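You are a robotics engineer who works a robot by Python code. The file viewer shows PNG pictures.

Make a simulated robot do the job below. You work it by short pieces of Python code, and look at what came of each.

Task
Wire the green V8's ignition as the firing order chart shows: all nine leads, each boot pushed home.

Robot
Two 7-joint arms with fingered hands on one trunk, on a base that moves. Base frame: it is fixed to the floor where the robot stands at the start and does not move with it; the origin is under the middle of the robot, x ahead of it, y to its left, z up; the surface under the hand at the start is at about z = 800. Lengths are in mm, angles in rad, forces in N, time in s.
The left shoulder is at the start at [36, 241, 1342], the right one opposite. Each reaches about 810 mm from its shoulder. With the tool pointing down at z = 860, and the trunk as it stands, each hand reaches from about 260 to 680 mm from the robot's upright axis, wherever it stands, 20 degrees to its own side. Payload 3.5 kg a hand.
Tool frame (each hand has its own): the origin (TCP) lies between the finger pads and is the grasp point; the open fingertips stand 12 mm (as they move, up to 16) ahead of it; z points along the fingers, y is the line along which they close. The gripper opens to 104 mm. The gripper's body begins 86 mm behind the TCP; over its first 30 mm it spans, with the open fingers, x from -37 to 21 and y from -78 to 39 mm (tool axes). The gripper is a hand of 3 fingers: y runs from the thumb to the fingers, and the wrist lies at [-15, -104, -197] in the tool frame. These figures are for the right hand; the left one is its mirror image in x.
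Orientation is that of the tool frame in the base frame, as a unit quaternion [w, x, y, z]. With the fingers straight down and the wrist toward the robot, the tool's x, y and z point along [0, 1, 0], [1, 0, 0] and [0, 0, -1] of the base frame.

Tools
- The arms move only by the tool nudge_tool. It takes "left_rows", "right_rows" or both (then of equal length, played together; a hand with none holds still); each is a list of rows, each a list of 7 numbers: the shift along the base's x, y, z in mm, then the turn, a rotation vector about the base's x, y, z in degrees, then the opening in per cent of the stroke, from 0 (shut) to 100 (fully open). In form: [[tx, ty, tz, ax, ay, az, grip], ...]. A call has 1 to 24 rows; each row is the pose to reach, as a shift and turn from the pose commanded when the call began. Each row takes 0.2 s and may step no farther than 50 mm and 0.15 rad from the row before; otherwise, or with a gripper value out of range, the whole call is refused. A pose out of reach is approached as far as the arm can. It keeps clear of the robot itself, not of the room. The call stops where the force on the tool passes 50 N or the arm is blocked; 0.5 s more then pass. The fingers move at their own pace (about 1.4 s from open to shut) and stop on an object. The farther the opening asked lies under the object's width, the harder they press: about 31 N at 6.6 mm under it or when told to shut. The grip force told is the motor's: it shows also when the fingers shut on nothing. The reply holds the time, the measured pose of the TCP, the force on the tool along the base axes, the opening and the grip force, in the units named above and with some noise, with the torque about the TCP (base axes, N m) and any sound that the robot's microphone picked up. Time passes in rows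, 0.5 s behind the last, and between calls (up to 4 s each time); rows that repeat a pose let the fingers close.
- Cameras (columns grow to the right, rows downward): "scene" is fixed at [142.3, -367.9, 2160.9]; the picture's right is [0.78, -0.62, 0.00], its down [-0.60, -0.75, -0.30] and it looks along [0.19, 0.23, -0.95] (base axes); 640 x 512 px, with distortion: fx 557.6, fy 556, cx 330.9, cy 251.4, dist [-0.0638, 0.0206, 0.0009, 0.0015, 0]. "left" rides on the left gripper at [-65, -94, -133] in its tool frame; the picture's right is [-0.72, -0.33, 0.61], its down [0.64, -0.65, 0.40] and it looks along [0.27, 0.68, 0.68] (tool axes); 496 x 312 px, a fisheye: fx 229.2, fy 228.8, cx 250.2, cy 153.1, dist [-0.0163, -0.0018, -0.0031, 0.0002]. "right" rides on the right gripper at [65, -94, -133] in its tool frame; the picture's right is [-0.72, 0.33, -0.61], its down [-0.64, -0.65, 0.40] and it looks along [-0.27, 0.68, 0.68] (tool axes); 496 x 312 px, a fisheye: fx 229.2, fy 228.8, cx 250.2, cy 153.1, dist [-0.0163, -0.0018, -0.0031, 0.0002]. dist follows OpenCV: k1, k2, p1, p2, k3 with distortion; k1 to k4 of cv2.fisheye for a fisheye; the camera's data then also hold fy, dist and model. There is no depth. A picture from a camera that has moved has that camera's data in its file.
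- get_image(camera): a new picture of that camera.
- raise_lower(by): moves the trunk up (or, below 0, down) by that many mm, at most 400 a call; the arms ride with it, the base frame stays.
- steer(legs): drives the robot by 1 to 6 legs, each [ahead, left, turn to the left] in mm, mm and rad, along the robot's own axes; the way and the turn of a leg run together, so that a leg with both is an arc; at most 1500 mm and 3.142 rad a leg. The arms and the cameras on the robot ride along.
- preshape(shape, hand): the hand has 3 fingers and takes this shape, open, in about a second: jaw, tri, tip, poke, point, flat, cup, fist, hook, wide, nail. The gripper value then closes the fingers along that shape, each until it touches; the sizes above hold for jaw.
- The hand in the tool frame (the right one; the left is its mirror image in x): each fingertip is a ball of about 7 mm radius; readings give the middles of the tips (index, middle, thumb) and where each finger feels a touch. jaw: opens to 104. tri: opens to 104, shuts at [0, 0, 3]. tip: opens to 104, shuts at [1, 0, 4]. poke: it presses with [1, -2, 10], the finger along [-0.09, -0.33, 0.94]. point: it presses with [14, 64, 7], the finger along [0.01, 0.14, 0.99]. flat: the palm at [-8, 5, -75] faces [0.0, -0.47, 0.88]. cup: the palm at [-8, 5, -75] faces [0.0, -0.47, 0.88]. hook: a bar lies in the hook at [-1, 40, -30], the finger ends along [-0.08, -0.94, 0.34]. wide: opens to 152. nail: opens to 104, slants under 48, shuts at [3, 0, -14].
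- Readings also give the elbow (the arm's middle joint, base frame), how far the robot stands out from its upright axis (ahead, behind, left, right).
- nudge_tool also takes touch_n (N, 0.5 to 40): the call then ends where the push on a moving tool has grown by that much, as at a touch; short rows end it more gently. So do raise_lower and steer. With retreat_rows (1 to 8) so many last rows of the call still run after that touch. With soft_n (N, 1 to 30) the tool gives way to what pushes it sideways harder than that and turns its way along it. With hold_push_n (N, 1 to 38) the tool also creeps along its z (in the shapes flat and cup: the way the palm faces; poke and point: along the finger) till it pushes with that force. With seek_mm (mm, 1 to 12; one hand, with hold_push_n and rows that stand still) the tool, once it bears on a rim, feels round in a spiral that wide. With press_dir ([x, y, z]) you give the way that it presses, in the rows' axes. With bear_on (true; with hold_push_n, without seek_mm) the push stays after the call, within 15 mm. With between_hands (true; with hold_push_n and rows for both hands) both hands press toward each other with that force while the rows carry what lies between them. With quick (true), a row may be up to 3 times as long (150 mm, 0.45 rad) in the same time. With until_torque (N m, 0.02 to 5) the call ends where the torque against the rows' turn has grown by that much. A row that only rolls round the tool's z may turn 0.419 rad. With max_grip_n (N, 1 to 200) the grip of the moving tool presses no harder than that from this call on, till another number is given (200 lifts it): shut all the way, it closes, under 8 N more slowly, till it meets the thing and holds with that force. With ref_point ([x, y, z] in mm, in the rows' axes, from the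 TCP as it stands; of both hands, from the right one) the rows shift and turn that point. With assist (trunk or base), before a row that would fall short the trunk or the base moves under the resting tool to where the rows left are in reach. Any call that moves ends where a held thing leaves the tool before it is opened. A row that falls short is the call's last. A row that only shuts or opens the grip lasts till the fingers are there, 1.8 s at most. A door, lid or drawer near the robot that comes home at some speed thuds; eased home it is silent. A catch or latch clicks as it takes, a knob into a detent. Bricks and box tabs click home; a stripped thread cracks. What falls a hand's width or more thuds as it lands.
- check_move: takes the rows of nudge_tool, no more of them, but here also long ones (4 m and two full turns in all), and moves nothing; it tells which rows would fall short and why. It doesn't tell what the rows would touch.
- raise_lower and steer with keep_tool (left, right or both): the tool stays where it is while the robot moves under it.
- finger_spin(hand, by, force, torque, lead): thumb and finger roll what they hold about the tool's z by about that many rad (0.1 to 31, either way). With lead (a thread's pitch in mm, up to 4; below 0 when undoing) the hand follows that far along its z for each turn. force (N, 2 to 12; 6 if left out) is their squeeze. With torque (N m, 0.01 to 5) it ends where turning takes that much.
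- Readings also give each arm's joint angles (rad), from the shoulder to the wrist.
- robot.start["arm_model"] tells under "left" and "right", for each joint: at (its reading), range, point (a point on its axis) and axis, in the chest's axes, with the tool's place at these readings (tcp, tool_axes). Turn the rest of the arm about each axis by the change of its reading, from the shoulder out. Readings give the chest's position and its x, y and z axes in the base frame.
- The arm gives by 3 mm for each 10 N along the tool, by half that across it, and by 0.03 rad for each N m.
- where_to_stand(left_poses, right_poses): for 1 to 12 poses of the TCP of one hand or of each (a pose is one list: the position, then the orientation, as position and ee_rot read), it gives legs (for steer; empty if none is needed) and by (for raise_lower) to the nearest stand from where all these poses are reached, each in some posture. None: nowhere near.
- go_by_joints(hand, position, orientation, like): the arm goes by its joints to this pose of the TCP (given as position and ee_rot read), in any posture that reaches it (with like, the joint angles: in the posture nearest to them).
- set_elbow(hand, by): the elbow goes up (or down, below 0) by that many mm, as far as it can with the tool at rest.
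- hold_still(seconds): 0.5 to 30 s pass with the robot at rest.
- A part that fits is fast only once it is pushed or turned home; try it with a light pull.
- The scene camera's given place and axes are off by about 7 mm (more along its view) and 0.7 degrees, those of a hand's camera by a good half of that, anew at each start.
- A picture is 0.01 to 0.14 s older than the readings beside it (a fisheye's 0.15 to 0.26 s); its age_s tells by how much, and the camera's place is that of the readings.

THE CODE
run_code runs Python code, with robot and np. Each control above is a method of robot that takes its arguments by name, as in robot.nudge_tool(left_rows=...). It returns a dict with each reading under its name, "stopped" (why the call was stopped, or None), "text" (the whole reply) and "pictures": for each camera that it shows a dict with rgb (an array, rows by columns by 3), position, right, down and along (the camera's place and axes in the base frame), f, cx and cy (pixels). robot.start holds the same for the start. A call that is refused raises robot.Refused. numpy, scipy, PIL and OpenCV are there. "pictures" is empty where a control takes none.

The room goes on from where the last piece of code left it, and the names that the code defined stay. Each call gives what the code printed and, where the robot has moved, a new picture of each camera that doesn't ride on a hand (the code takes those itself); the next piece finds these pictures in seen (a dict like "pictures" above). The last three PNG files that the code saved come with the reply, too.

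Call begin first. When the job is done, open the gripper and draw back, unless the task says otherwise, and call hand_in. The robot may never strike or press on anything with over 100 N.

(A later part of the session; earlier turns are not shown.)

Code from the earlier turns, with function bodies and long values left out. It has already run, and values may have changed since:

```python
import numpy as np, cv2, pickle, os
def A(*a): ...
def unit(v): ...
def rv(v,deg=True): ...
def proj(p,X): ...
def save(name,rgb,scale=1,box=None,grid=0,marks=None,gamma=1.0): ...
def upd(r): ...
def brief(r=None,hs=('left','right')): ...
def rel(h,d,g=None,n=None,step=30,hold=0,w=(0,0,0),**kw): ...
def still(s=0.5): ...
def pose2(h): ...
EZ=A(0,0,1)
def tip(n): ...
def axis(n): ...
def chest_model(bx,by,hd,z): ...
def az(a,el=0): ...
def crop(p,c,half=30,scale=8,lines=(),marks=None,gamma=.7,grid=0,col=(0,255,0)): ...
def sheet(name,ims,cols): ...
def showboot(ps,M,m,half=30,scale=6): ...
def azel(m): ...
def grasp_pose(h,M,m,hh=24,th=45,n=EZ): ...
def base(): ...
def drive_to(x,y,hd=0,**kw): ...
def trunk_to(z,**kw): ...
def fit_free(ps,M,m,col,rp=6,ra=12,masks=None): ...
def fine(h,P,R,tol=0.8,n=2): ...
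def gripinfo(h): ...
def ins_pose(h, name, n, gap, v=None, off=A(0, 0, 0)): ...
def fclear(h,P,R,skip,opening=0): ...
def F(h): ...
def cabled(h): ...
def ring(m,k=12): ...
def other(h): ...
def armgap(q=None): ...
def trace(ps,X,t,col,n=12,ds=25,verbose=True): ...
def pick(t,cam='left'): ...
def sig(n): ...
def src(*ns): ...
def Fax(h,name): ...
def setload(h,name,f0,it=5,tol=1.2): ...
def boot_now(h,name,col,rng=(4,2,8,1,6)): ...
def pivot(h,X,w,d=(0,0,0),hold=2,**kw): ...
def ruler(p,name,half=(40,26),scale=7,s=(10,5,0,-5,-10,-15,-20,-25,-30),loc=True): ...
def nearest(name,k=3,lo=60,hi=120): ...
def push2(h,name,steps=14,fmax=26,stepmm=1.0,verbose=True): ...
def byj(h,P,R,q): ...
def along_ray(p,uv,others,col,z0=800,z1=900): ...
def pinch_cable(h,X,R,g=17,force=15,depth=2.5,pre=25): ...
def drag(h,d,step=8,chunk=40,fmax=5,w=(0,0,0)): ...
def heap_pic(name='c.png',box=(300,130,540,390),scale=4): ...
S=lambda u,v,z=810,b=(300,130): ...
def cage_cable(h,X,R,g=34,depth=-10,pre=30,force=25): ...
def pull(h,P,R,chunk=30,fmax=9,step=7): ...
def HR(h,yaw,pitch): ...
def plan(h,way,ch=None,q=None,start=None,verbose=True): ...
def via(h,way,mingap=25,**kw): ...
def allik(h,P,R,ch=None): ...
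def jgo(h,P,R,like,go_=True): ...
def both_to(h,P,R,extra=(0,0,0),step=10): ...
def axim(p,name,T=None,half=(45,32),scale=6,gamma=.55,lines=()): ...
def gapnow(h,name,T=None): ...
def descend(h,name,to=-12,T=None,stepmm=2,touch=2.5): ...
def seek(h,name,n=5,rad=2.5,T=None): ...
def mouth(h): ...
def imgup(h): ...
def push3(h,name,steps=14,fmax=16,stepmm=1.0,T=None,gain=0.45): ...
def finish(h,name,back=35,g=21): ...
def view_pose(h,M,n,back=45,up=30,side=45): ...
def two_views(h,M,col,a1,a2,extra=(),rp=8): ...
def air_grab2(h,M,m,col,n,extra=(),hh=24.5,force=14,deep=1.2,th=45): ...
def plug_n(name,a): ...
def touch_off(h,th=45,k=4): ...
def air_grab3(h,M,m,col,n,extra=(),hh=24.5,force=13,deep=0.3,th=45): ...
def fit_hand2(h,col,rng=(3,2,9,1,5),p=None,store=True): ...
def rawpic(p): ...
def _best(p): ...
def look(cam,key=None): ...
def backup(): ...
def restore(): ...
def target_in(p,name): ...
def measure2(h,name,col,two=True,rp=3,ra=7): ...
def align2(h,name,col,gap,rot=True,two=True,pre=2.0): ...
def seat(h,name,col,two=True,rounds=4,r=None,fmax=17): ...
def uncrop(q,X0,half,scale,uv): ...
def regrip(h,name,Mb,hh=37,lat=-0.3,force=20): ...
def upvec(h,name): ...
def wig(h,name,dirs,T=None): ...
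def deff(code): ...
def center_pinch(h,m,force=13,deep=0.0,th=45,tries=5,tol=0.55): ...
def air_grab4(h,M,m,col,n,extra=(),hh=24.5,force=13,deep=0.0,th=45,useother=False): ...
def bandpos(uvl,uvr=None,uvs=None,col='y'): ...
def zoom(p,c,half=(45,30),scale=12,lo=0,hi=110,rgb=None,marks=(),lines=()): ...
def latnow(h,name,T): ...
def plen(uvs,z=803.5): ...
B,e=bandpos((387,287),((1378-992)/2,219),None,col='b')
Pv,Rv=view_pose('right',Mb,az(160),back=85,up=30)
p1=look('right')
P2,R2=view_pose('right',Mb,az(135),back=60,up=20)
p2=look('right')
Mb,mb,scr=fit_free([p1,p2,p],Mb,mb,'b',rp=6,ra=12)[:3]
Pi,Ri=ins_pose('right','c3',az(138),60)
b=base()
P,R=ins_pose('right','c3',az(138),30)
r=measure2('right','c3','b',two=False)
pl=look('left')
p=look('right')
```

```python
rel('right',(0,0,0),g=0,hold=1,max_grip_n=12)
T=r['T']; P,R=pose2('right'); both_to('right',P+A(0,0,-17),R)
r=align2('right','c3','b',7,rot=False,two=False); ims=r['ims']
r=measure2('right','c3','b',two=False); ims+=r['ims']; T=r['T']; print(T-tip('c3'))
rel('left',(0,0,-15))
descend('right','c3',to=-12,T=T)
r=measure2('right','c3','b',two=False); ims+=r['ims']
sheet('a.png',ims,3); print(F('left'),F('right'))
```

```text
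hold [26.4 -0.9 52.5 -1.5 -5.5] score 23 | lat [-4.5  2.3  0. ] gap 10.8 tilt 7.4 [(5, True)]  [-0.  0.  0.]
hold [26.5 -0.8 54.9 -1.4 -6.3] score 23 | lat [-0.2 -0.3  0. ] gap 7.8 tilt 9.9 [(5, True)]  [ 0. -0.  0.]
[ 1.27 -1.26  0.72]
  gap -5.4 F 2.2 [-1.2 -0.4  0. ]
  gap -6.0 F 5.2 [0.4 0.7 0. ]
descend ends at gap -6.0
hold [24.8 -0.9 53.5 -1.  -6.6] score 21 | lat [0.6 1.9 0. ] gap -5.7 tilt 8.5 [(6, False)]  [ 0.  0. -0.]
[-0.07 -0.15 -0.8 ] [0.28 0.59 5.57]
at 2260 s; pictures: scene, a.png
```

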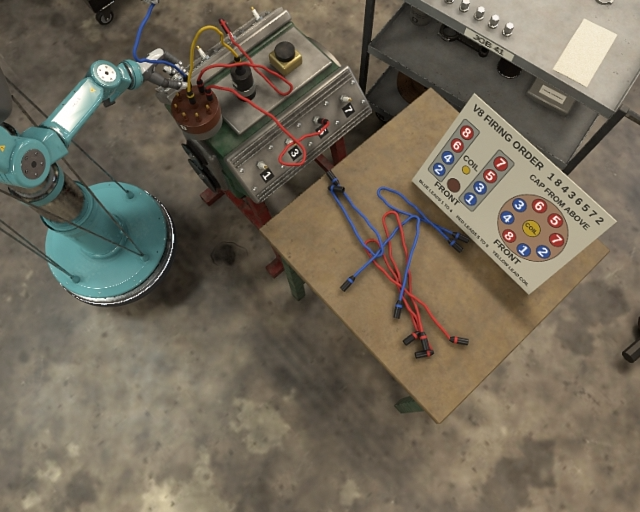

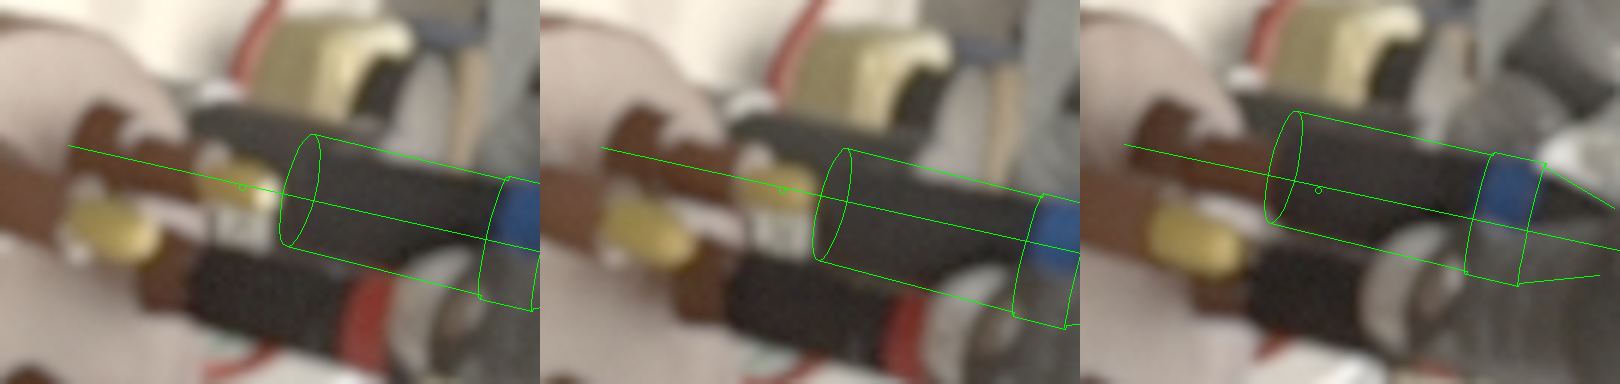

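```python
setload('right','c3',2.0)
pivot('right',r['M'],r['w']*0.9,d=-r['lat']*0.6); print(Fax('right','c3'))
descend('right','c3',to=-12,T=T,stepmm=1.3)
r=measure2('right','c3','b',two=False); sheet('a.png',r['ims'],3)
```

```text
(1.15, array([-0.95,  0.51,  0.  ]))
  gap -5.4 F 2.5 [-1.1 -0.6  0. ]
  gap -7.0 F 3.7 [-1.1  0.3  0. ]
descend ends at gap -7.0
hold [24.9 -1.2 53.2 -1.2 -3.9] score 22 | lat [0.1 0.6 0. ] gap -7.7 tilt 2.4 [(3, False)]  [0. 0. 0.]
at 2264 s; pictures: scene, a.png
```

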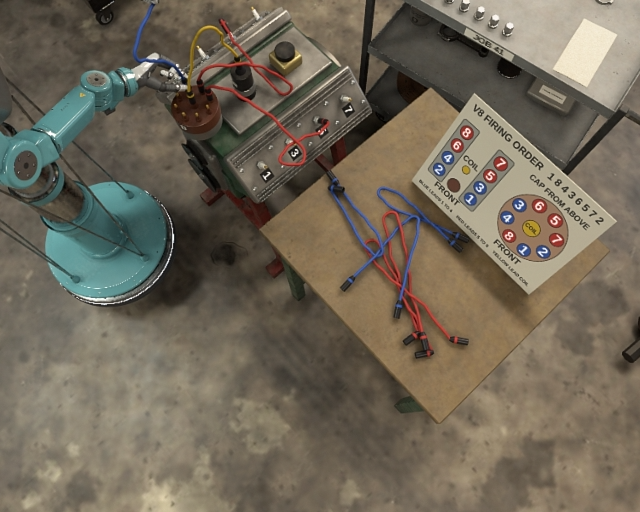

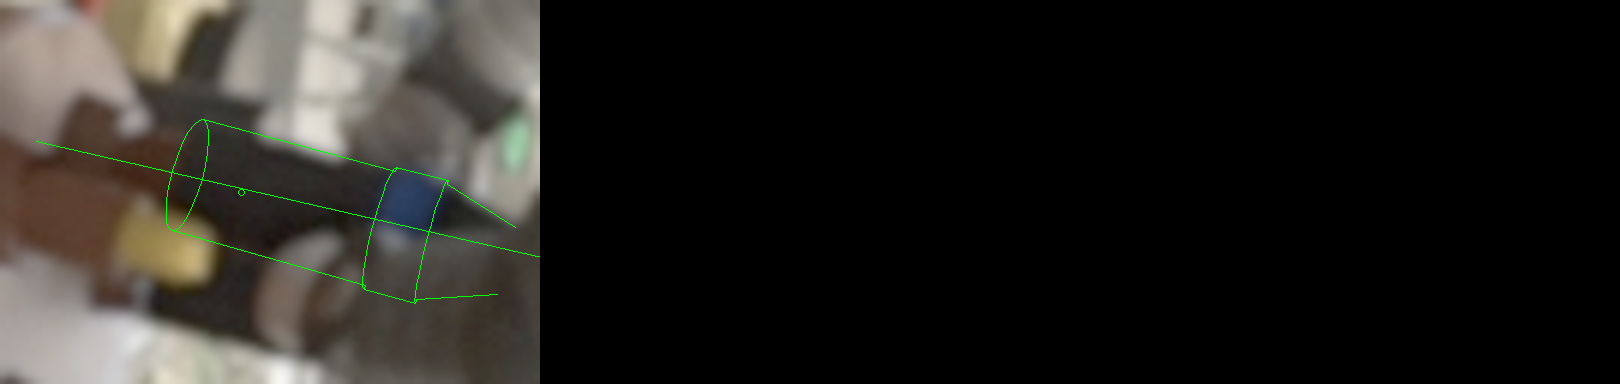

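```python
deff('''
def regrip2(h,name,col,T,n,th=44,g=19,hh=36.5):
    ax=axis(name); g0=gapnow(h,name,T)
    setload(h,name,1.5)
    rel(h,(0,0,0),g=g,hold=4,max_grip_n=200); still(0.5); p=look(h)
    Mb,mb,s=fit_free([p],T+ax*max(g0,-11.5),-ax,col,rp=3,ra=6,masks=[thumbmask(p)])[:3]
    gap=float((Mb-T)@ax); print('free boot: gap %.1f'%gap,'lat',(Mb-T-ax*gap).round(1),'tilt %.1f'%np.degrees(np.arccos(-mb@ax)),F(h))
    im=showboot([p],Mb,mb,half=35,scale=7)
    if gap>-6.5: sheet('a.png',im,1); raise Halt('not on')
    v=A(hh,-0.4,th,-0.8,0); Pg,Rg=ins_pose(h,name,n,gap,v=v,off=T-tip(name))
    must(sgo(h,Pg,Rg,step=5)); fine(h,Pg,Rg); HOLD[h]=v; print('open',F(h))
    squeeze(h,(6,20)); print(Fax(h,name)); return im
''')
rel('left',(0,0,-6))
o=push3('right','c3',steps=6,fmax=7,T=T)
im=regrip2('right','c3','b',T,az(138))
ok=drive_home('right','c3',T); print(ok,F('left'))
p=look('right'); sheet('a.png',im+[axim(p,'c3',T,half=(45,35),scale=7)],2)
```

```text
1 gap -7.5 [-0.7 -0.1  0. ] F 4.3 [-0.7 -0.2  0. ]  9.8 [1.9, -14.4, 3.0]
 2 gap -8.1 [-0.4  1.   0. ] F 5.2 [-1.  0.  0.]  9.8 [0.7, -14.3, 2.5]
 3 gap -9.3 [-0.7  0.2  0. ] F 4.9 [-0.3  0.2  0. ]  9.9 [1.9, -13.2, 3.2]
 4 gap -9.6 [-0.1  0.5  0. ] F 6.2 [-1.  -0.3  0. ]  9.9 [1.2, -14.1, 2.3]
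 5 gap -10.3 [-0.2  0.1  0. ] F 6.6 [-0.4 -0.4  0. ]  9.9 [1.2, -14.1, 2.3]
 6 gap -11.3 [-0.9  0.6  0. ] F 8.6 [-0.4  0.1  0. ]  9.9 [1.2, -14.1, 2.3]
free boot: gap -11.4 lat [2.5 1.3 0. ] tilt 5.5 [0.33 0.06 0.07]
open [ 0.2 -0.1  0.3]
6 right w 10.8 gf 3.0 tips [[0.7, 12.9, 3.6], [-7.4, -4.4, -51.7], [-0.3, -14.1, 2.8]] touch [[1.2, 6.6, 2.9], None, [2.4, -8.3, 2.4]]
20 right w 9.2 gf 9.1 tips [[0.7, 12.9, 3.6], [-7.8, -3.5, -56.5], [-1.4, -12.5, 2.7]] touch [[1.6, 8.1, 2.4], None, [2.2, -8.1, 2.7]]
(1.07, array([-0.01, -1.2 ,  0.  ]))
  gap -10.4 F 3.5 [ 0.5 -0.8  0. ]  gf 20
  gap -10.8 F 5.8 [ 0.9 -1.   0. ]  gf 20
  gap -10.8 F 5.7 [ 0.8 -1.2  0. ]  gf 20
  gap -11.3 F 9.7 [ 1.2 -1.7  0. ]  gf 20
  gap -11.2 F 11.4 [ 0.2 -1.8  0. ]  gf 20
  gap -11.5 F 12.6 [ 0.3 -1.5  0. ]  gf 20
  gap -11.7 F 14.8 [ 0.2 -2.5  0. ]  gf 20
  gap -12.6 F 16.8 [ 0.3 -2.2  0. ]  gf 20
  snap on rocking [-1.3  0.2  0. ]
True [ 0.2 -0.6 -0.4]
at 2287 s; pictures: scene, a.png
```

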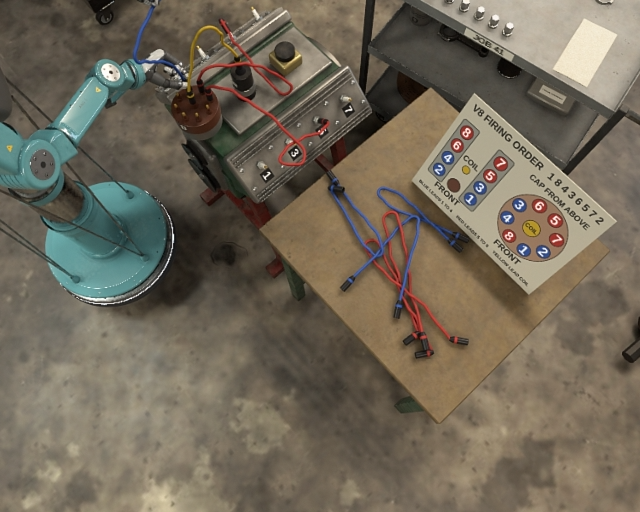

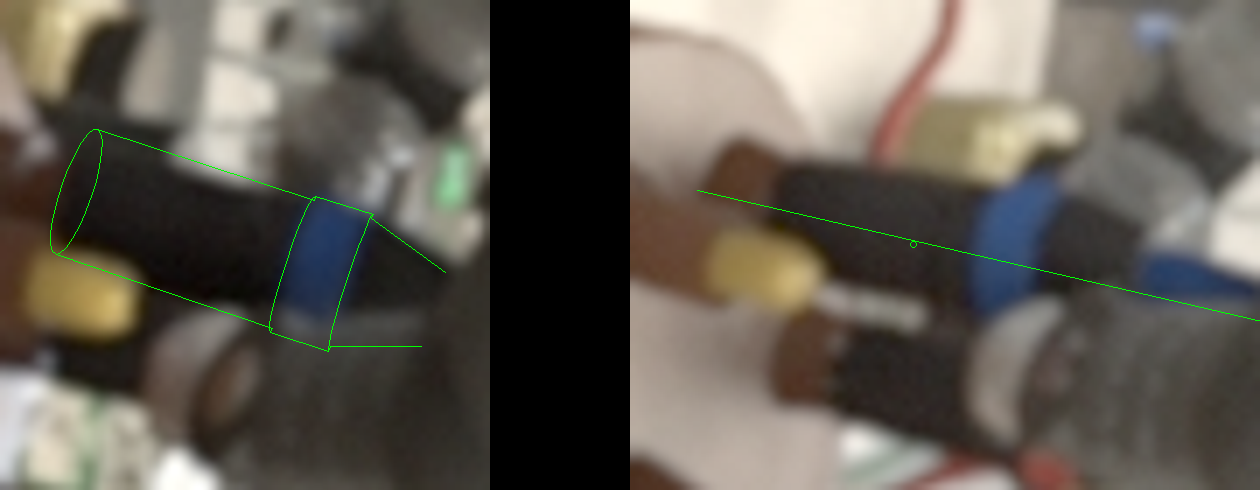

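```python
u=upvec('right','c3'); rel('right',-u*2.0,hold=2)
finish2('right','c3',back=40,g=22)
p=look('right'); sheet('a.png',[ruler(p,'c3')],1); pl=look('left'); save('b.png',np.hstack([pl['rgb'],p['rgb']]),2); cabled('left')
```

```text
home push 16.1
pull -0.3 
pull 0.4 
released None [0.4 0.2 0.8]
c3 [-0.9  1.1  4.8] {'c4': [-0.2, 0.4], 'c8': [-0.4, -0.3], 'c1': [-0.0, -0.5], 'c2': [0.6, 0.2], 'p2': [0.2, 0.0], 'p4': [0.2, 0.1]} dist 217 view 60
left tip spread 13.5 gf 15.2
at 2300 s; pictures: scene, a.png, b.png
```

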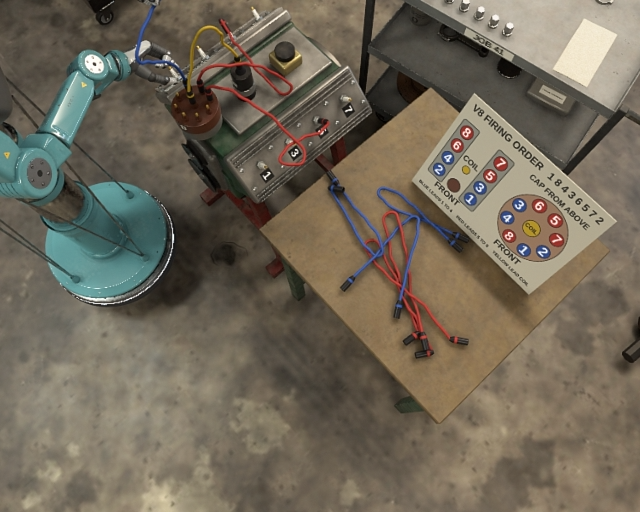

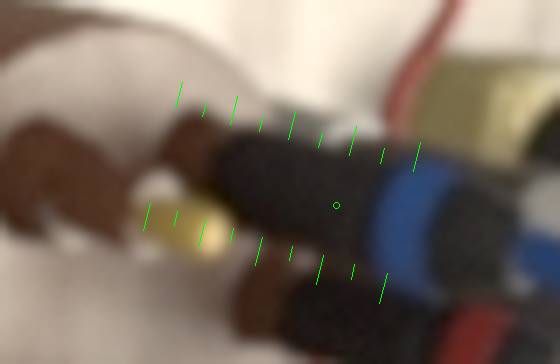

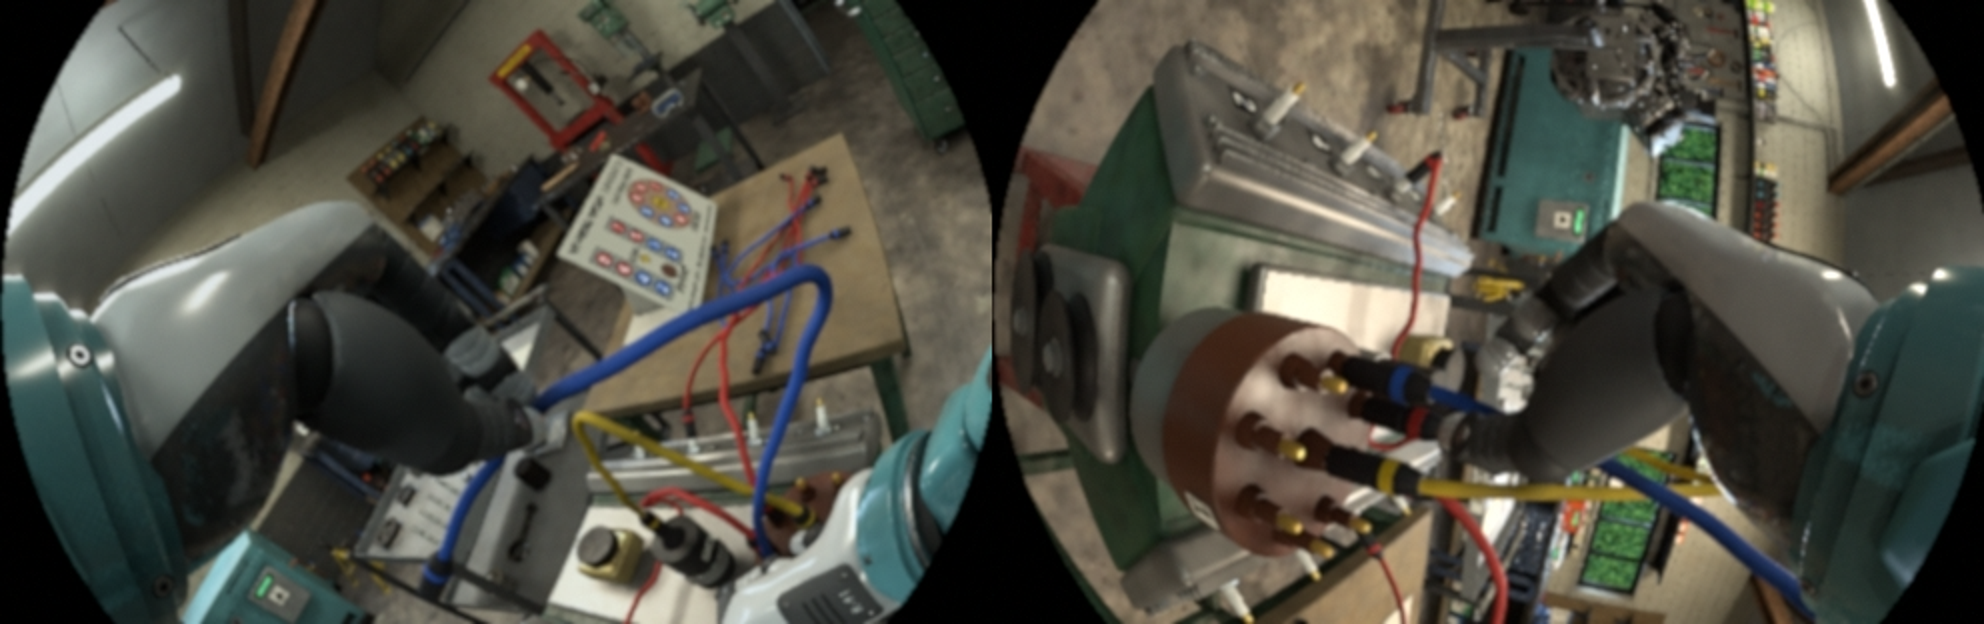

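```python
P,R=pose2('right'); via('right',[(P+A(-50,20,30),R)])
print(plug_n('p3',0),plug_n('p3',90),axis('p3'),tip('p3'))
for a in (10,25,40,55):
    Pi,Ri=ins_pose('right','p3',plug_n('p3',a),-17,v=A(24,-1,44,-1,0)); print('a',a,fclear('right',Pi,Ri,'p3',opening=5))
    for bx,by,z in ((10,480,1280),(10,380,1280),(10,280,1280),(10,380,1200)):
        ch=chest_model(bx,by,0,z); print('    ',bx,by,z,[(q.round(1).tolist(),m_,c_) for q,m_,c_,g_ in allik('right',Pi,Ri,ch)[:2]])
for yaw,pitch in ((-110,30),(-130,25),(-150,15),(-130,45)):
    for bx,by,z in ((10,480,1280),(10,380,1280),(10,280,1280)):
        ch=chest_model(bx,by,0,z); print(yaw,pitch,bx,by,z,[(q.round(1).tolist(),m_,c_) for q,m_,c_,g_ in allik('left',A(455,235,1000),HR('left',yaw,pitch),ch)[:1]])
```

```text
right path: margin 0.69 clear 152 armgap 81 [-0.   0.3 -0.8  1.8 -0.5 -0.9 -0. ]
[-1.   -0.03  0.03] [-0.    0.71  0.71] [ 0.05 -0.71  0.71] [495.48 238.43 846.3 ]
a 10 (52.2, 'p1')
     10 480 1280 [([0.6, 0.9, -1.3, 1.2, 0.4, 0.8, 0.2], 1.2, 26), ([0.3, 0.8, -0.8, 1.2, -0.1, 0.8, 0.4], 1.2, 26)]
     10 380 1280 [([0.5, 0.8, -1.2, 1.4, 0.4, 0.5, -0.0], 1.11, 26), ([0.3, 0.7, -0.8, 1.4, -0.2, 0.5, 0.4], 1.09, 26)]
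     10 280 1280 [([0.7, 0.6, -1.5, 1.4, 1.0, 0.5, -0.5], 1.03, 26), ([0.5, 0.6, -1.1, 1.4, 0.4, 0.3, -0.1], 0.98, 26)]
     10 380 1200 [([0.2, 0.8, -0.6, 1.8, -0.6, 0.3, 0.9], 0.72, 26), ([0.6, 1.0, -1.1, 1.8, 0.6, 0.3, -0.1], 0.72, 26)]
a 25 (46.1, 'p1')
     10 480 1280 [([0.2, 0.8, -0.6, 1.5, -0.4, 0.4, 0.8], 1.03, 58), ([0.5, 1.0, -1.2, 1.5, 0.6, 0.5, 0.0], 1.03, 58)]
     10 380 1280 [([0.2, 0.7, -0.7, 1.6, -0.6, 0.2, 1.0], 0.91, 58), ([0.4, 0.8, -1.0, 1.6, 0.6, 0.2, -0.2], 0.91, 58)]
     10 280 1280 [([0.3, 0.5, -0.9, 1.6, -0.8, -0.1, 1.1], 0.91, 58), ([0.6, 0.6, -1.3, 1.6, -1.3, -0.3, 1.8], 0.91, 58)]
     10 380 1200 [([0.4, 0.9, -0.8, 2.0, -0.5, -0.1, 1.0], 0.56, 58), ([0.2, 0.9, -0.7, 2.0, 0.8, -0.1, -0.3], 0.56, 58)]
a 40 (42.0, 'p1')
     10 480 1280 [([0.2, 0.9, -0.8, 1.7, -0.3, 0.0, 1.0], 0.85, 62), ([0.3, 1.0, -0.8, 1.7, 1.0, 0.0, -0.3], 0.85, 62)]
     10 380 1280 [([0.4, 0.8, -1.0, 1.7, -0.4, -0.2, 1.0], 0.77, 62), ([0.6, 0.9, -1.3, 1.7, -0.8, -0.4, 1.6], 0.77, 62)]
     10 280 1280 [([0.5, 0.6, -1.2, 1.7, -0.5, -0.5, 1.0], 0.8, 62), ([0.3, 0.4, -0.8, 1.7, -0.1, -0.4, 0.4], 0.8, 62)]
     10 380 1200 [([0.6, 1.0, -1.1, 2.1, -0.2, -0.5, 1.0], 0.44, 62), ([0.1, 0.6, -0.4, 2.1, 0.5, -0.6, -0.1], 0.44, 62)]
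a 55 (41.2, 'p1')
     10 480 1280 [([0.5, 1.0, -1.0, 1.8, -0.0, -0.3, 1.0], 0.73, 62), ([0.1, 0.7, -0.3, 1.8, 0.7, -0.5, -0.2], 0.73, 62)]
     10 380 1280 [([0.5, 0.8, -1.1, 1.8, -0.1, -0.6, 1.0], 0.68, 62), ([0.1, 0.4, -0.4, 1.8, 0.3, -0.6, 0.0], 0.68, 62)]
     10 280 1280 [([0.6, 0.5, -1.2, 1.8, -0.2, -0.8, 1.0], 0.76, 62), ([0.2, 0.2, -0.6, 1.8, -0.0, -0.7, 0.3], 0.62, 62)]
     10 380 1200 [([0.7, 0.9, -1.1, 2.1, 0.0, -0.8, 1.0], 0.38, 62), ([0.1, 0.4, -0.4, 2.1, 0.3, -0.9, 0.1], 0.38, 62)]
-110 30 10 480 1280 []
-110 30 10 380 1280 [([1.4, 0.0, -1.8, 0.9, -0.3, 0.9, 1.5], 0.43, 85)]
-110 30 10 280 1280 [([1.4, 0.3, -1.7, 1.2, -0.4, 1.0, 1.5], 0.74, 85)]
-130 25 10 480 1280 []
-130 25 10 380 1280 []
-130 25 10 280 1280 [([1.4, 0.1, -1.7, 0.7, -0.6, 1.5, 1.3], 0.45, 93)]
-150 15 10 480 1280 []
-150 15 10 380 1280 []
-150 15 10 280 1280 []
-130 45 10 480 1280 []
-130 45 10 380 1280 []
-130 45 10 280 1280 []
at 2301 s; pictures: scene
```

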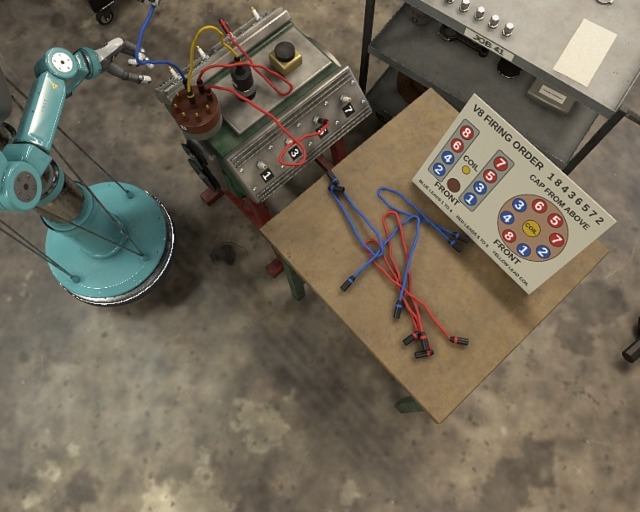

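```python
P,R=pose2('right'); b=base()
Rn=grasp_pose('right',A(0,0,0),-EZ,hh=24,th=45,n=az(175))[1]
via('right',[(A(235,480,1100),R),(A(240,330,1200),Rn)],g=30)
r=upd(robot.steer(legs=[[20.,-170.,0.]],keep_tool='left')); print(r['stopped'])
Pl,Rl=pose2('left')
ok=pull('left',A(370,420,1250),HR('left',-75,25),chunk=25,fmax=3)
r=upd(robot.steer(legs=[[50.,-170.,0.]],keep_tool='left')); print(r['stopped'])
ok=ok and pull('left',A(375,330,1220),HR('left',-100,25),chunk=25,fmax=3)
still(1.0); pl=look('left'); p=look('right'); save('b.png',np.hstack([pl['rgb'],p['rgb']]),2); brief()
```

```text
right path: margin 0.21 clear 194 armgap 88 [ 0.2  1.6 -1.   2.2 -0.8 -0.1  0.8]
None
[ 364.  480. 1247.] [-0.2 -0.5 -0.5] [ 0.3 -0.  -0. ] sp 13.5  325
[ 363.  461. 1245.] [ 0.2  0.  -0.8] [-0.2 -0.1 -0.2] sp 13.5  321
[ 367.  440. 1249.] [-0.4  0.4 -0.8] [0.2 0.  0.4] sp 13.5  324
[ 370.  418. 1251.] [ 0.8  0.1 -0.8] [ 0.1 -0.3  0. ] sp 13.5  325
None
[ 370.  395. 1242.] [ 0.2  0.2 -0.7] [0.4 0.3 0.2] sp 13.5  317
[ 371.  376. 1233.] [-0.2  0.3 -0.5] [-0.4  0.2  0.1] sp 13.5  311
[ 374.  352. 1228.] [-0.2  0.3 -0.6] [ 0.6 -0.   0.2] sp 13.5  305
[ 373.  329. 1219.] [ 0.1 -0.2 -1.1] [ 0.1 -0.1  0.1] sp 11.8  296
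L [ 373.6  329.1 1219.1] F [0.0, -0.6, -0.9] T [0.01, 0.0, -0.02] w 0.0 gf 14.9 q [0.791, 0.463, -0.915, 1.408, 1.862, -1.183, -1.253]
R [ 315.9   -6.6 1200.1] F [-0.4, -0.9, -0.1] T [0.06, -0.04, 0.01] w 28.3 gf 0.1 q [-0.674, 1.129, 0.176, 2.213, 1.363, -0.443, -1.51]
  t 2329.8 stopped None base [-38.1, 301.2, 0.014] chest [-38.8, 300.2, 1535.0] {'left_mean force': [0.13, 0.36, -1.0], 'right_mean force': [0.11, -0.32, -0.04]}
at 2330 s; pictures: scene, b.png
```

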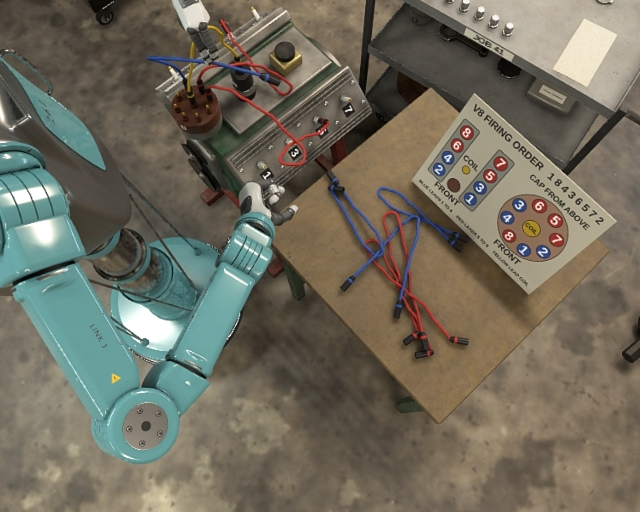

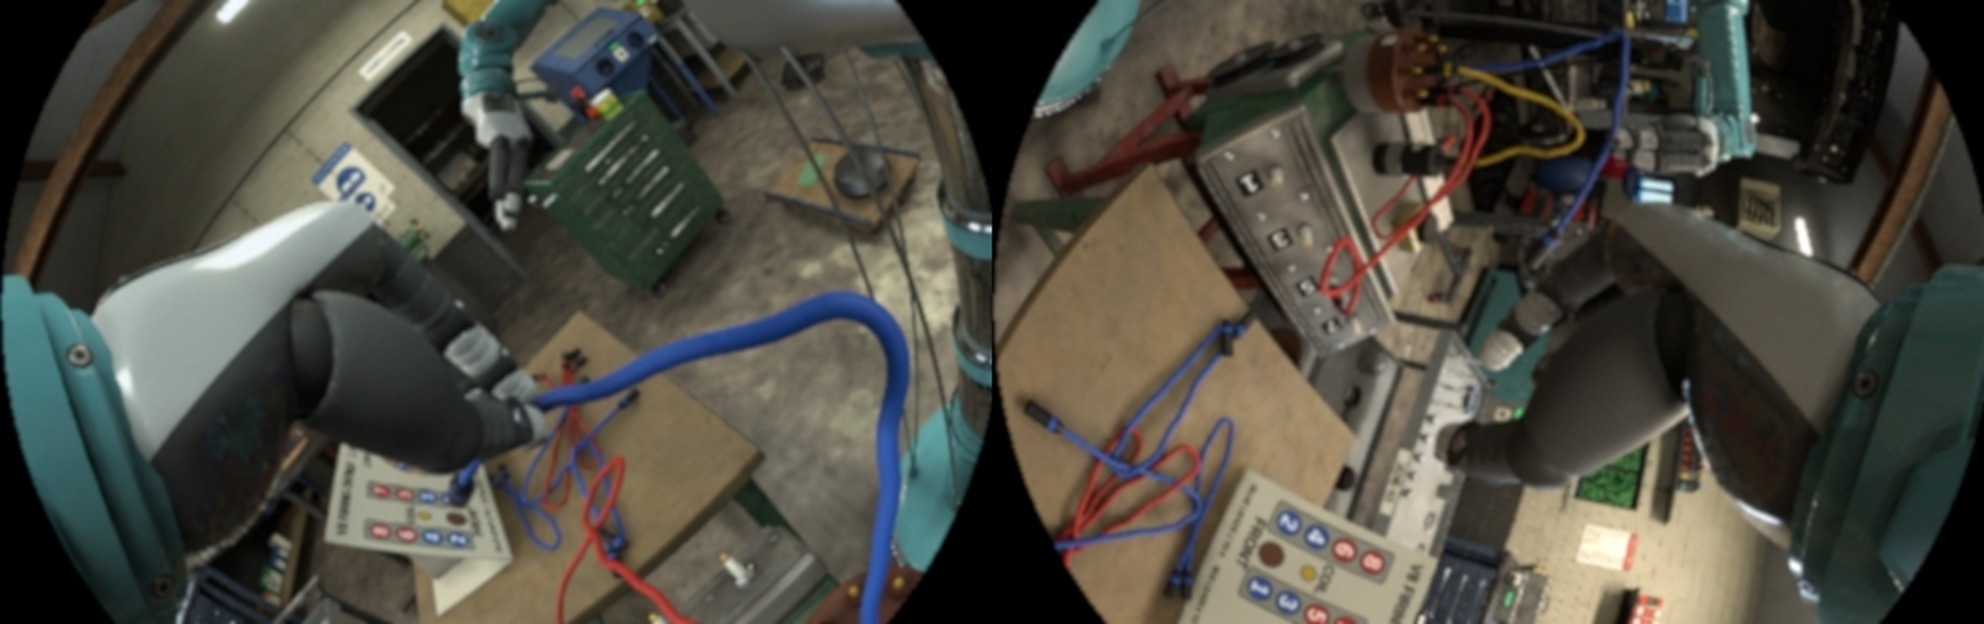

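```python
sc=look('scene'); gripinfo('left')
B,e=bandpos((231,244),((1548-992)/2,120),(270,77),col='b'); print(B,e)
m0=unit(A(0.6,-0.4,-0.6)); Mb,mb,scr=fit_free([p,pl,sc],B+m0*30,m0,'b',rp=7,ra=25)[:3]; print(Mb,azel(mb),scr)
Pl,Rl=pose2('left')
sheet('a.png',showboot([pl,p,sc],Mb,mb,half=22,scale=8)+[crop(pl,proj(pl,Pl)[0],22,8,marks=proj(pl,Pl+Rl@A(0,-3,3.5)))],4)
```

```text
left w 0.0 gf 14.9 tips [[-1.9, 3.1, 3.7], [11.3, -2.2, 2.2], [1.8, -11.3, 4.8]] touch None
[ 453.07  251.79 1159.9 ] [[-1.65  0.7 ]
 [-0.34 -0.25]
 [-1.49  2.15]]
[ 474.98  240.06 1140.15] (316.6, -36.3) 26.47455357006079
at 2330 s; pictures: a.png
```

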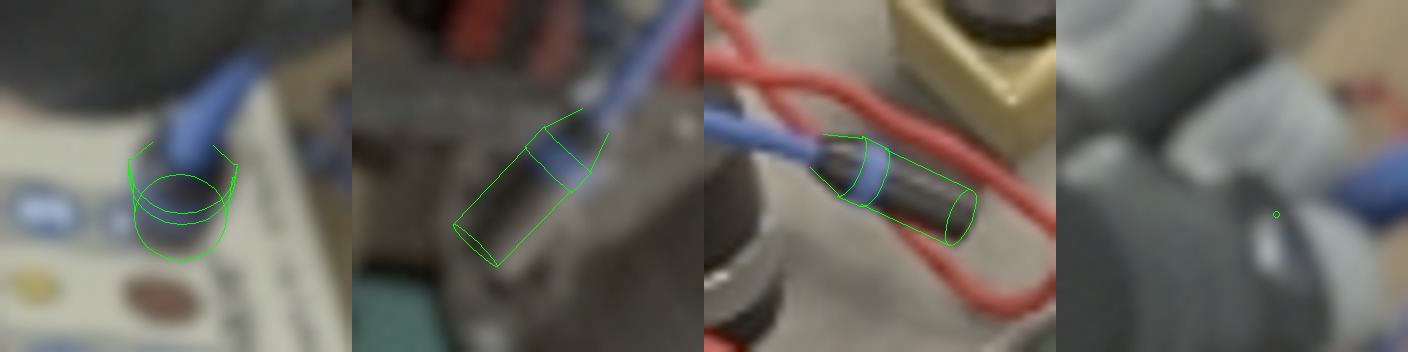

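```python
Rn=rv(az(75)*30)@HR('left',-105,22)
print(plan('left',[(A(365,250,1200),Rn)]))
ok=pull('left',A(365,250,1200),Rn,chunk=30,fmax=3,step=10)
trunk_to(1400)
still(0.7); pl=look('left'); p=look('right'); sc=look('scene'); save('b.png',np.hstack([pl['rgb'],p['rgb']]),2); brief()
```

```text
left path: margin 0.32 clear 278 armgap 210 [ 1.  -0.1 -1.   0.5  1.9 -1.5 -1.2]
(array([ 1.04, -0.08, -1.01,  0.48,  1.92, -1.54, -1.21]), np.float64(0.3240322995625078), 278, 210)
[ 370.  304. 1212.] [-0.1  0.1 -1. ] [-0.2  0.  -0.2] sp 11.8  292
[ 367.  278. 1205.] [-0.2  0.3 -0.7] [-0.1 -0.3  0.3] sp 11.8  282
[ 366.  249. 1201.] [ 0.1  0.8 -0.6] [ 0.1 -0.  -0.1] sp 11.8  279
L [ 365.8  249.5 1066.1] F [0.2, 0.6, 0.9] T [0.01, 0.04, 0.0] w 0.0 gf 14.7 q [0.918, -0.148, -0.476, 0.611, 1.374, -1.688, -1.126]
R [ 316.2   -6.4 1066.4] F [0.2, -0.1, -0.7] T [-0.03, 0.02, 0.02] w 28.3 gf 0.1 q [-0.81, 1.292, 0.213, 2.234, 1.321, -0.258, -1.396]
  t 2337.6 stopped None base [-38.1, 301.2, 0.014] chest [-31.6, 300.3, 1400.0] {'left_mean force': [-0.24, 0.02, -0.01], 'right_mean force': [0.07, 0.04, -0.05]}
at 2338 s; pictures: scene, b.png
```

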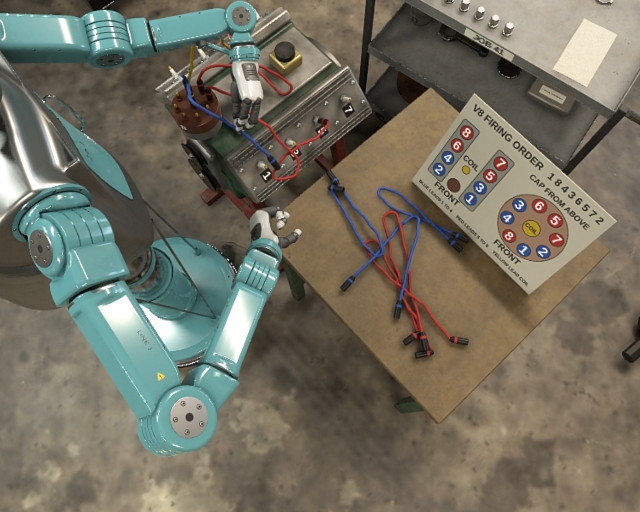

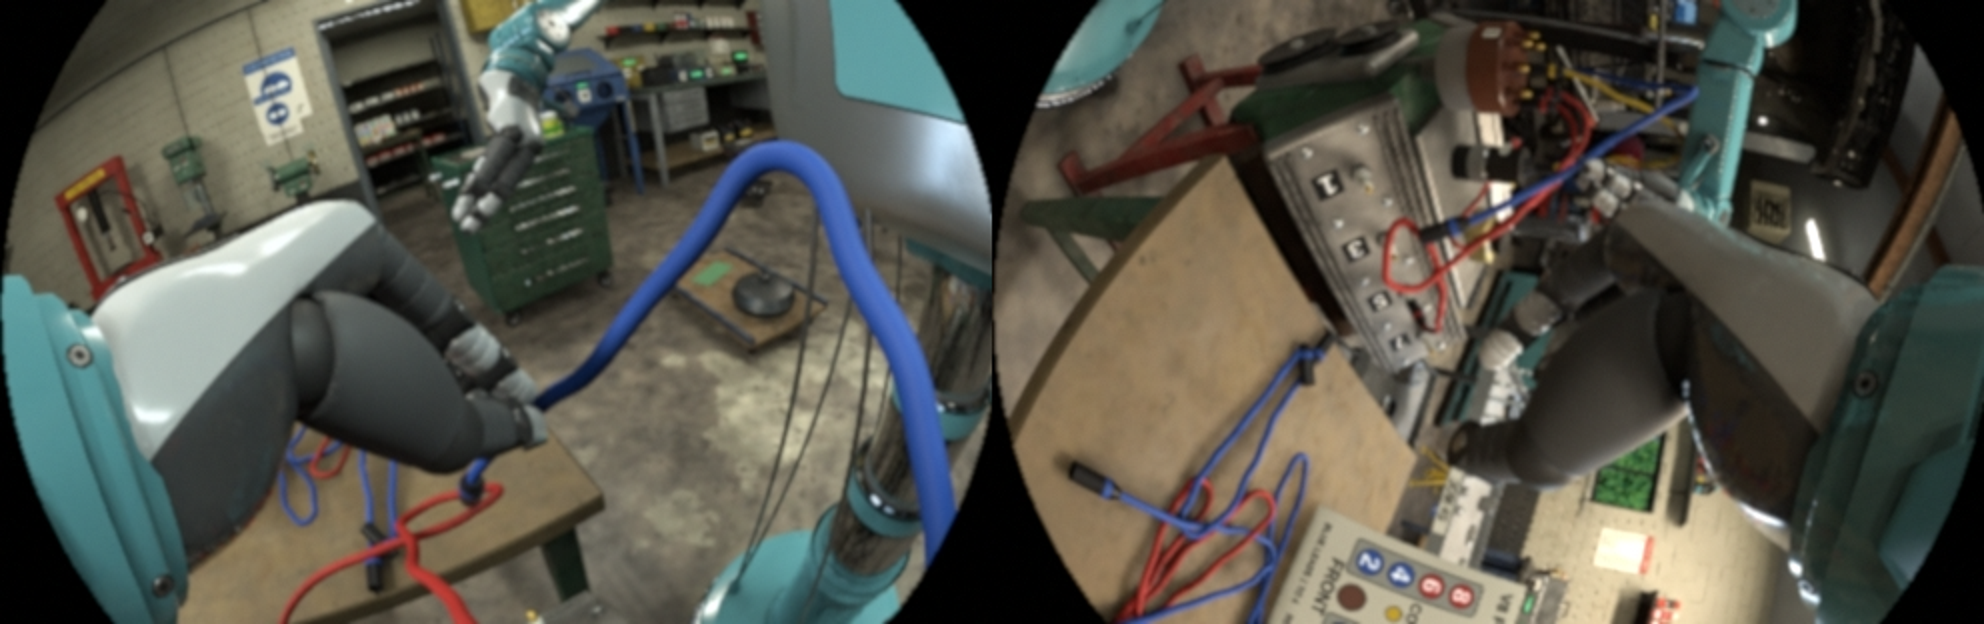

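```python
Pl,Rl=pose2('left'); ok=pull('left',Pl+A(-32,-5,0),Rl,chunk=35,fmax=3)
P,R=pose2('right'); via('right',[(P+A(-20,0,0),R)])
r=upd(robot.steer(legs=[[10.,-60.,0.]],keep_tool='both')); print(r['stopped'])
still(0.8); pl=look('left'); p=look('right'); sc=look('scene'); save('b.png',np.hstack([pl['rgb'],p['rgb']]),2); brief(); cabled('left')
```

```text
[ 333.  245. 1065.] [ 0.2  0.2 -0.4] [0.3 0.2 0.3] sp 11.8  152
right path: margin 0.23 clear 316 armgap 199 [-0.8  1.1  0.3  2.3  1.4 -0.4 -1.5]
None
L [ 333.9  246.2 1064.6] F [0.8, 1.4, 0.0] T [0.04, 0.01, 0.01] w 0.0 gf 14.9 q [0.7, 0.108, -0.588, 1.134, 1.55, -1.698, -0.922]
R [ 294.7   -6.3 1064.1] F [0.4, -0.1, -0.1] T [0.01, 0.03, -0.04] w 28.3 gf 0.0 q [-0.649, 0.97, 0.072, 2.412, 0.901, -0.552, -1.197]
  t 2343.1 stopped None base [-25.0, 240.3, 0.01] chest [-18.9, 241.6, 1400.4] {'left_mean force': [0.32, 0.0, -0.17], 'right_mean force': [0.09, -0.36, 0.27]}
left tip spread 11.8 gf 14.9
at 2343 s; pictures: scene, b.png
```

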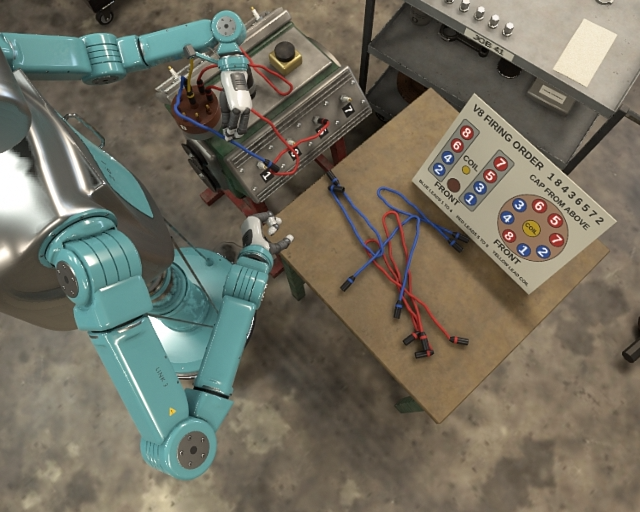

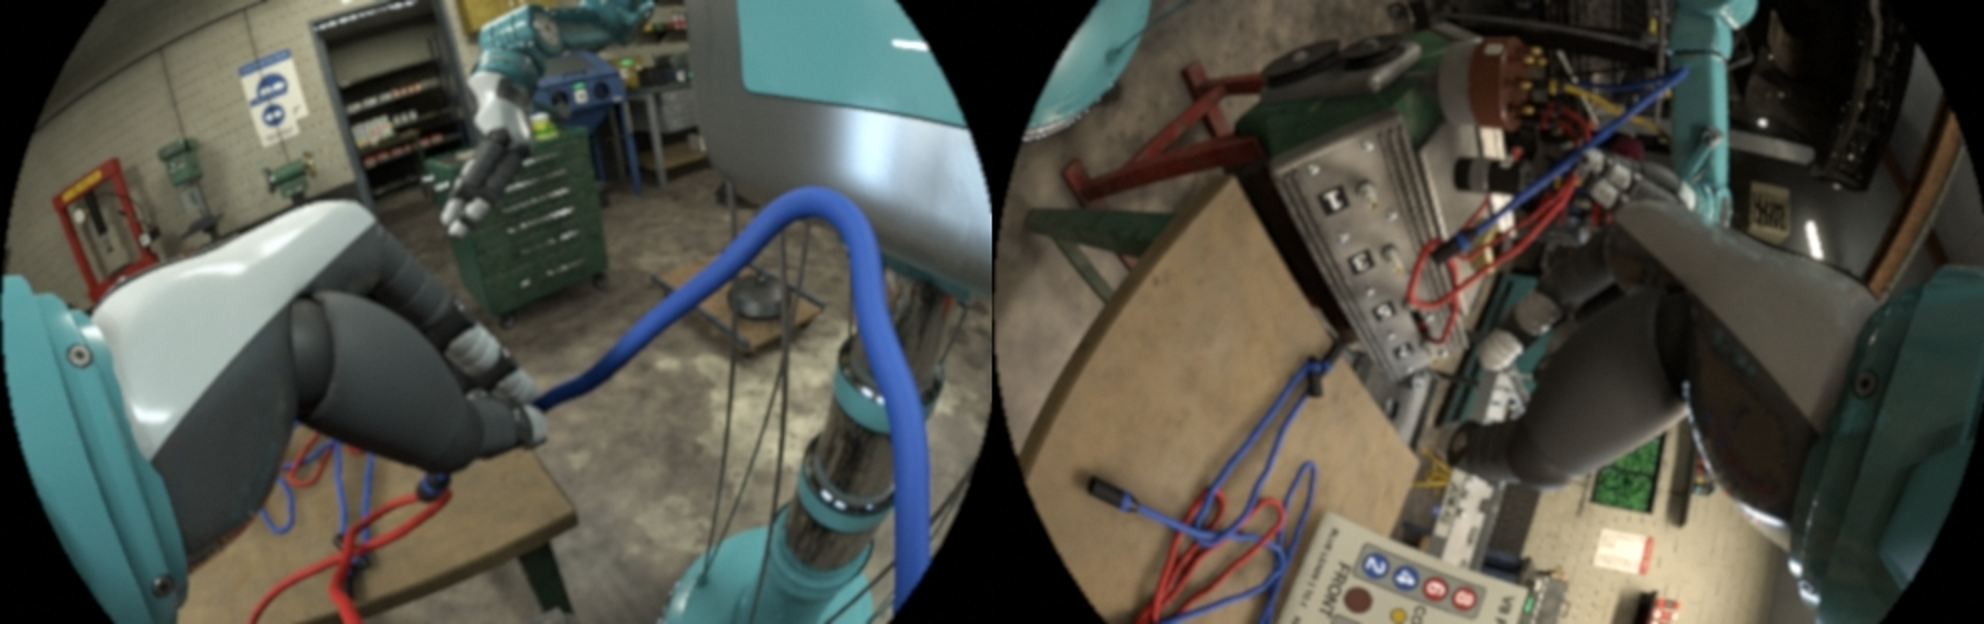

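```python
B,e=bandpos((216,242),((1462-992)/2,122),(269,164),col='b'); print(B,e)
m0=unit(A(0.45,-0.45,-0.75)); Mb,mb,scr=fit_free([p,pl,sc],B+m0*30,m0,'b',rp=7,ra=25)[:3]; print(Mb,azel(mb),scr)
sheet('a.png',showboot([pl,p,sc],Mb,mb,half=26,scale=8),3); save('c.png',sc['rgb'],9,box=(240,110,340,190),grid=10)
for uv in [(277,172),(285,173),(294,171),(298,163),(293,153),(286,144),(280,158),(289,149),(300,140),(312,134)]: print(uv,[x.round() for x in along_ray(sc,uv,[p,pl],'r',850,1100)])
```

```text
[386.56 178.51 967.96] [[ 0.39 -0.5 ]
 [-0.85  0.22]
 [ 0.04 -1.64]]
[393.53 161.31 948.06] (307.7, -50.3) 29.863515102537587
(277, 172) [array([392., 161., 935.])]
(285, 173) [array([406., 148., 932.])]
(294, 171) [array([428., 142., 924.])]
(298, 163) [array([453., 160., 908.]), array([448., 152., 926.])]
(293, 153) [array([450., 173., 946.])]
(286, 144) [array([447., 196., 962.])]
(280, 158) [array([415., 176., 958.])]
(289, 149) [array([448., 185., 952.])]
(300, 140) [array([486., 193., 940.])]
(312, 134) [array([524., 194., 926.])]
at 2343 s; pictures: a.png, c.png
```

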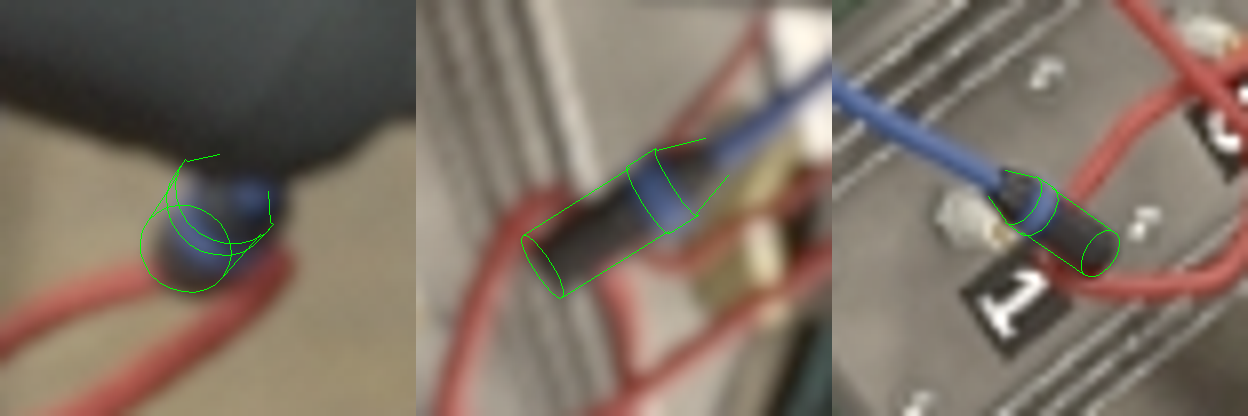

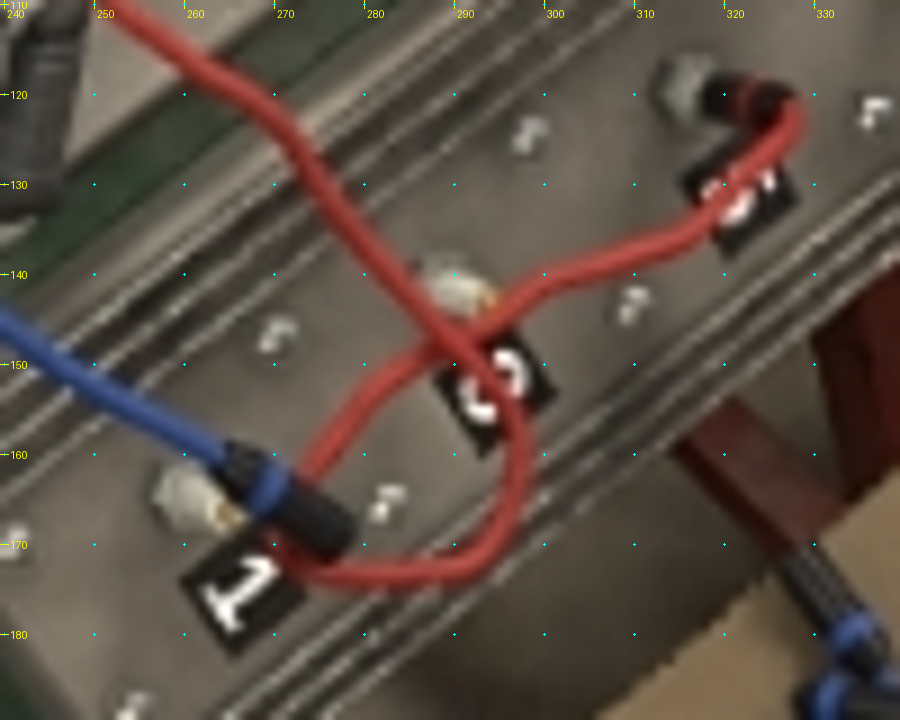

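```python
Pl,Rl=pose2('left'); ok=pull('left',Pl+A(4,0,36),Rl,chunk=40,fmax=3); still(1.0)
p=look('right'); pl=look('left'); sc=look('scene')
Mb,mb,scr=fit_free([p,pl,sc],Mb+A(0,3,34),mb,'b',rp=12,ra=15)[:3]; print(Mb,azel(mb),scr)
n1=unit(A(-0.7,-0.7,0.1)); n1=unit(n1-mb*(n1@mb))
Pg,Rg=grasp_pose('right',Mb,mb,hh=24.5,th=45,n=n1)
for s in allik('right',Pg,Rg)[:4]: print(s[0].round(1),s[1:])
dn=unit(Rg[:,2]-mb*(Rg[:,2]@mb)); plan('right',[(Pg-dn*70-mb*10,Rg),(Pg,Rg)])
sheet('a.png',showboot([pl,p,sc],Mb,mb,half=26,scale=8),3)
```

```text
[ 338.  246. 1102.] [ 0.   0.2 -0.3] [ 0.   0.2 -0.5] sp 11.8  181
[384.89 162.58 978.84] (300.6, -57.4) 30.068233483734392
[ 1.1  0.7 -1.7  1.9  1.  -0.8 -1.3] (0.57, 194, 60)
[ 0.8  0.6 -1.3  1.9  0.9 -1.1 -1.6] (0.57, 194, 60)
[ 0.9  0.7 -1.4  1.9 -2.2  1.   1.7] (0.57, 194, 60)
[ 1.5  0.5 -2.2  1.9  0.9 -0.5 -1. ] (0.37, 194, 60)
right path: margin 0.11 clear 194 armgap 60 [ 0.6  0.6 -1.   1.9  0.8 -1.2 -1.7]
at 2346 s; pictures: scene, a.png
```

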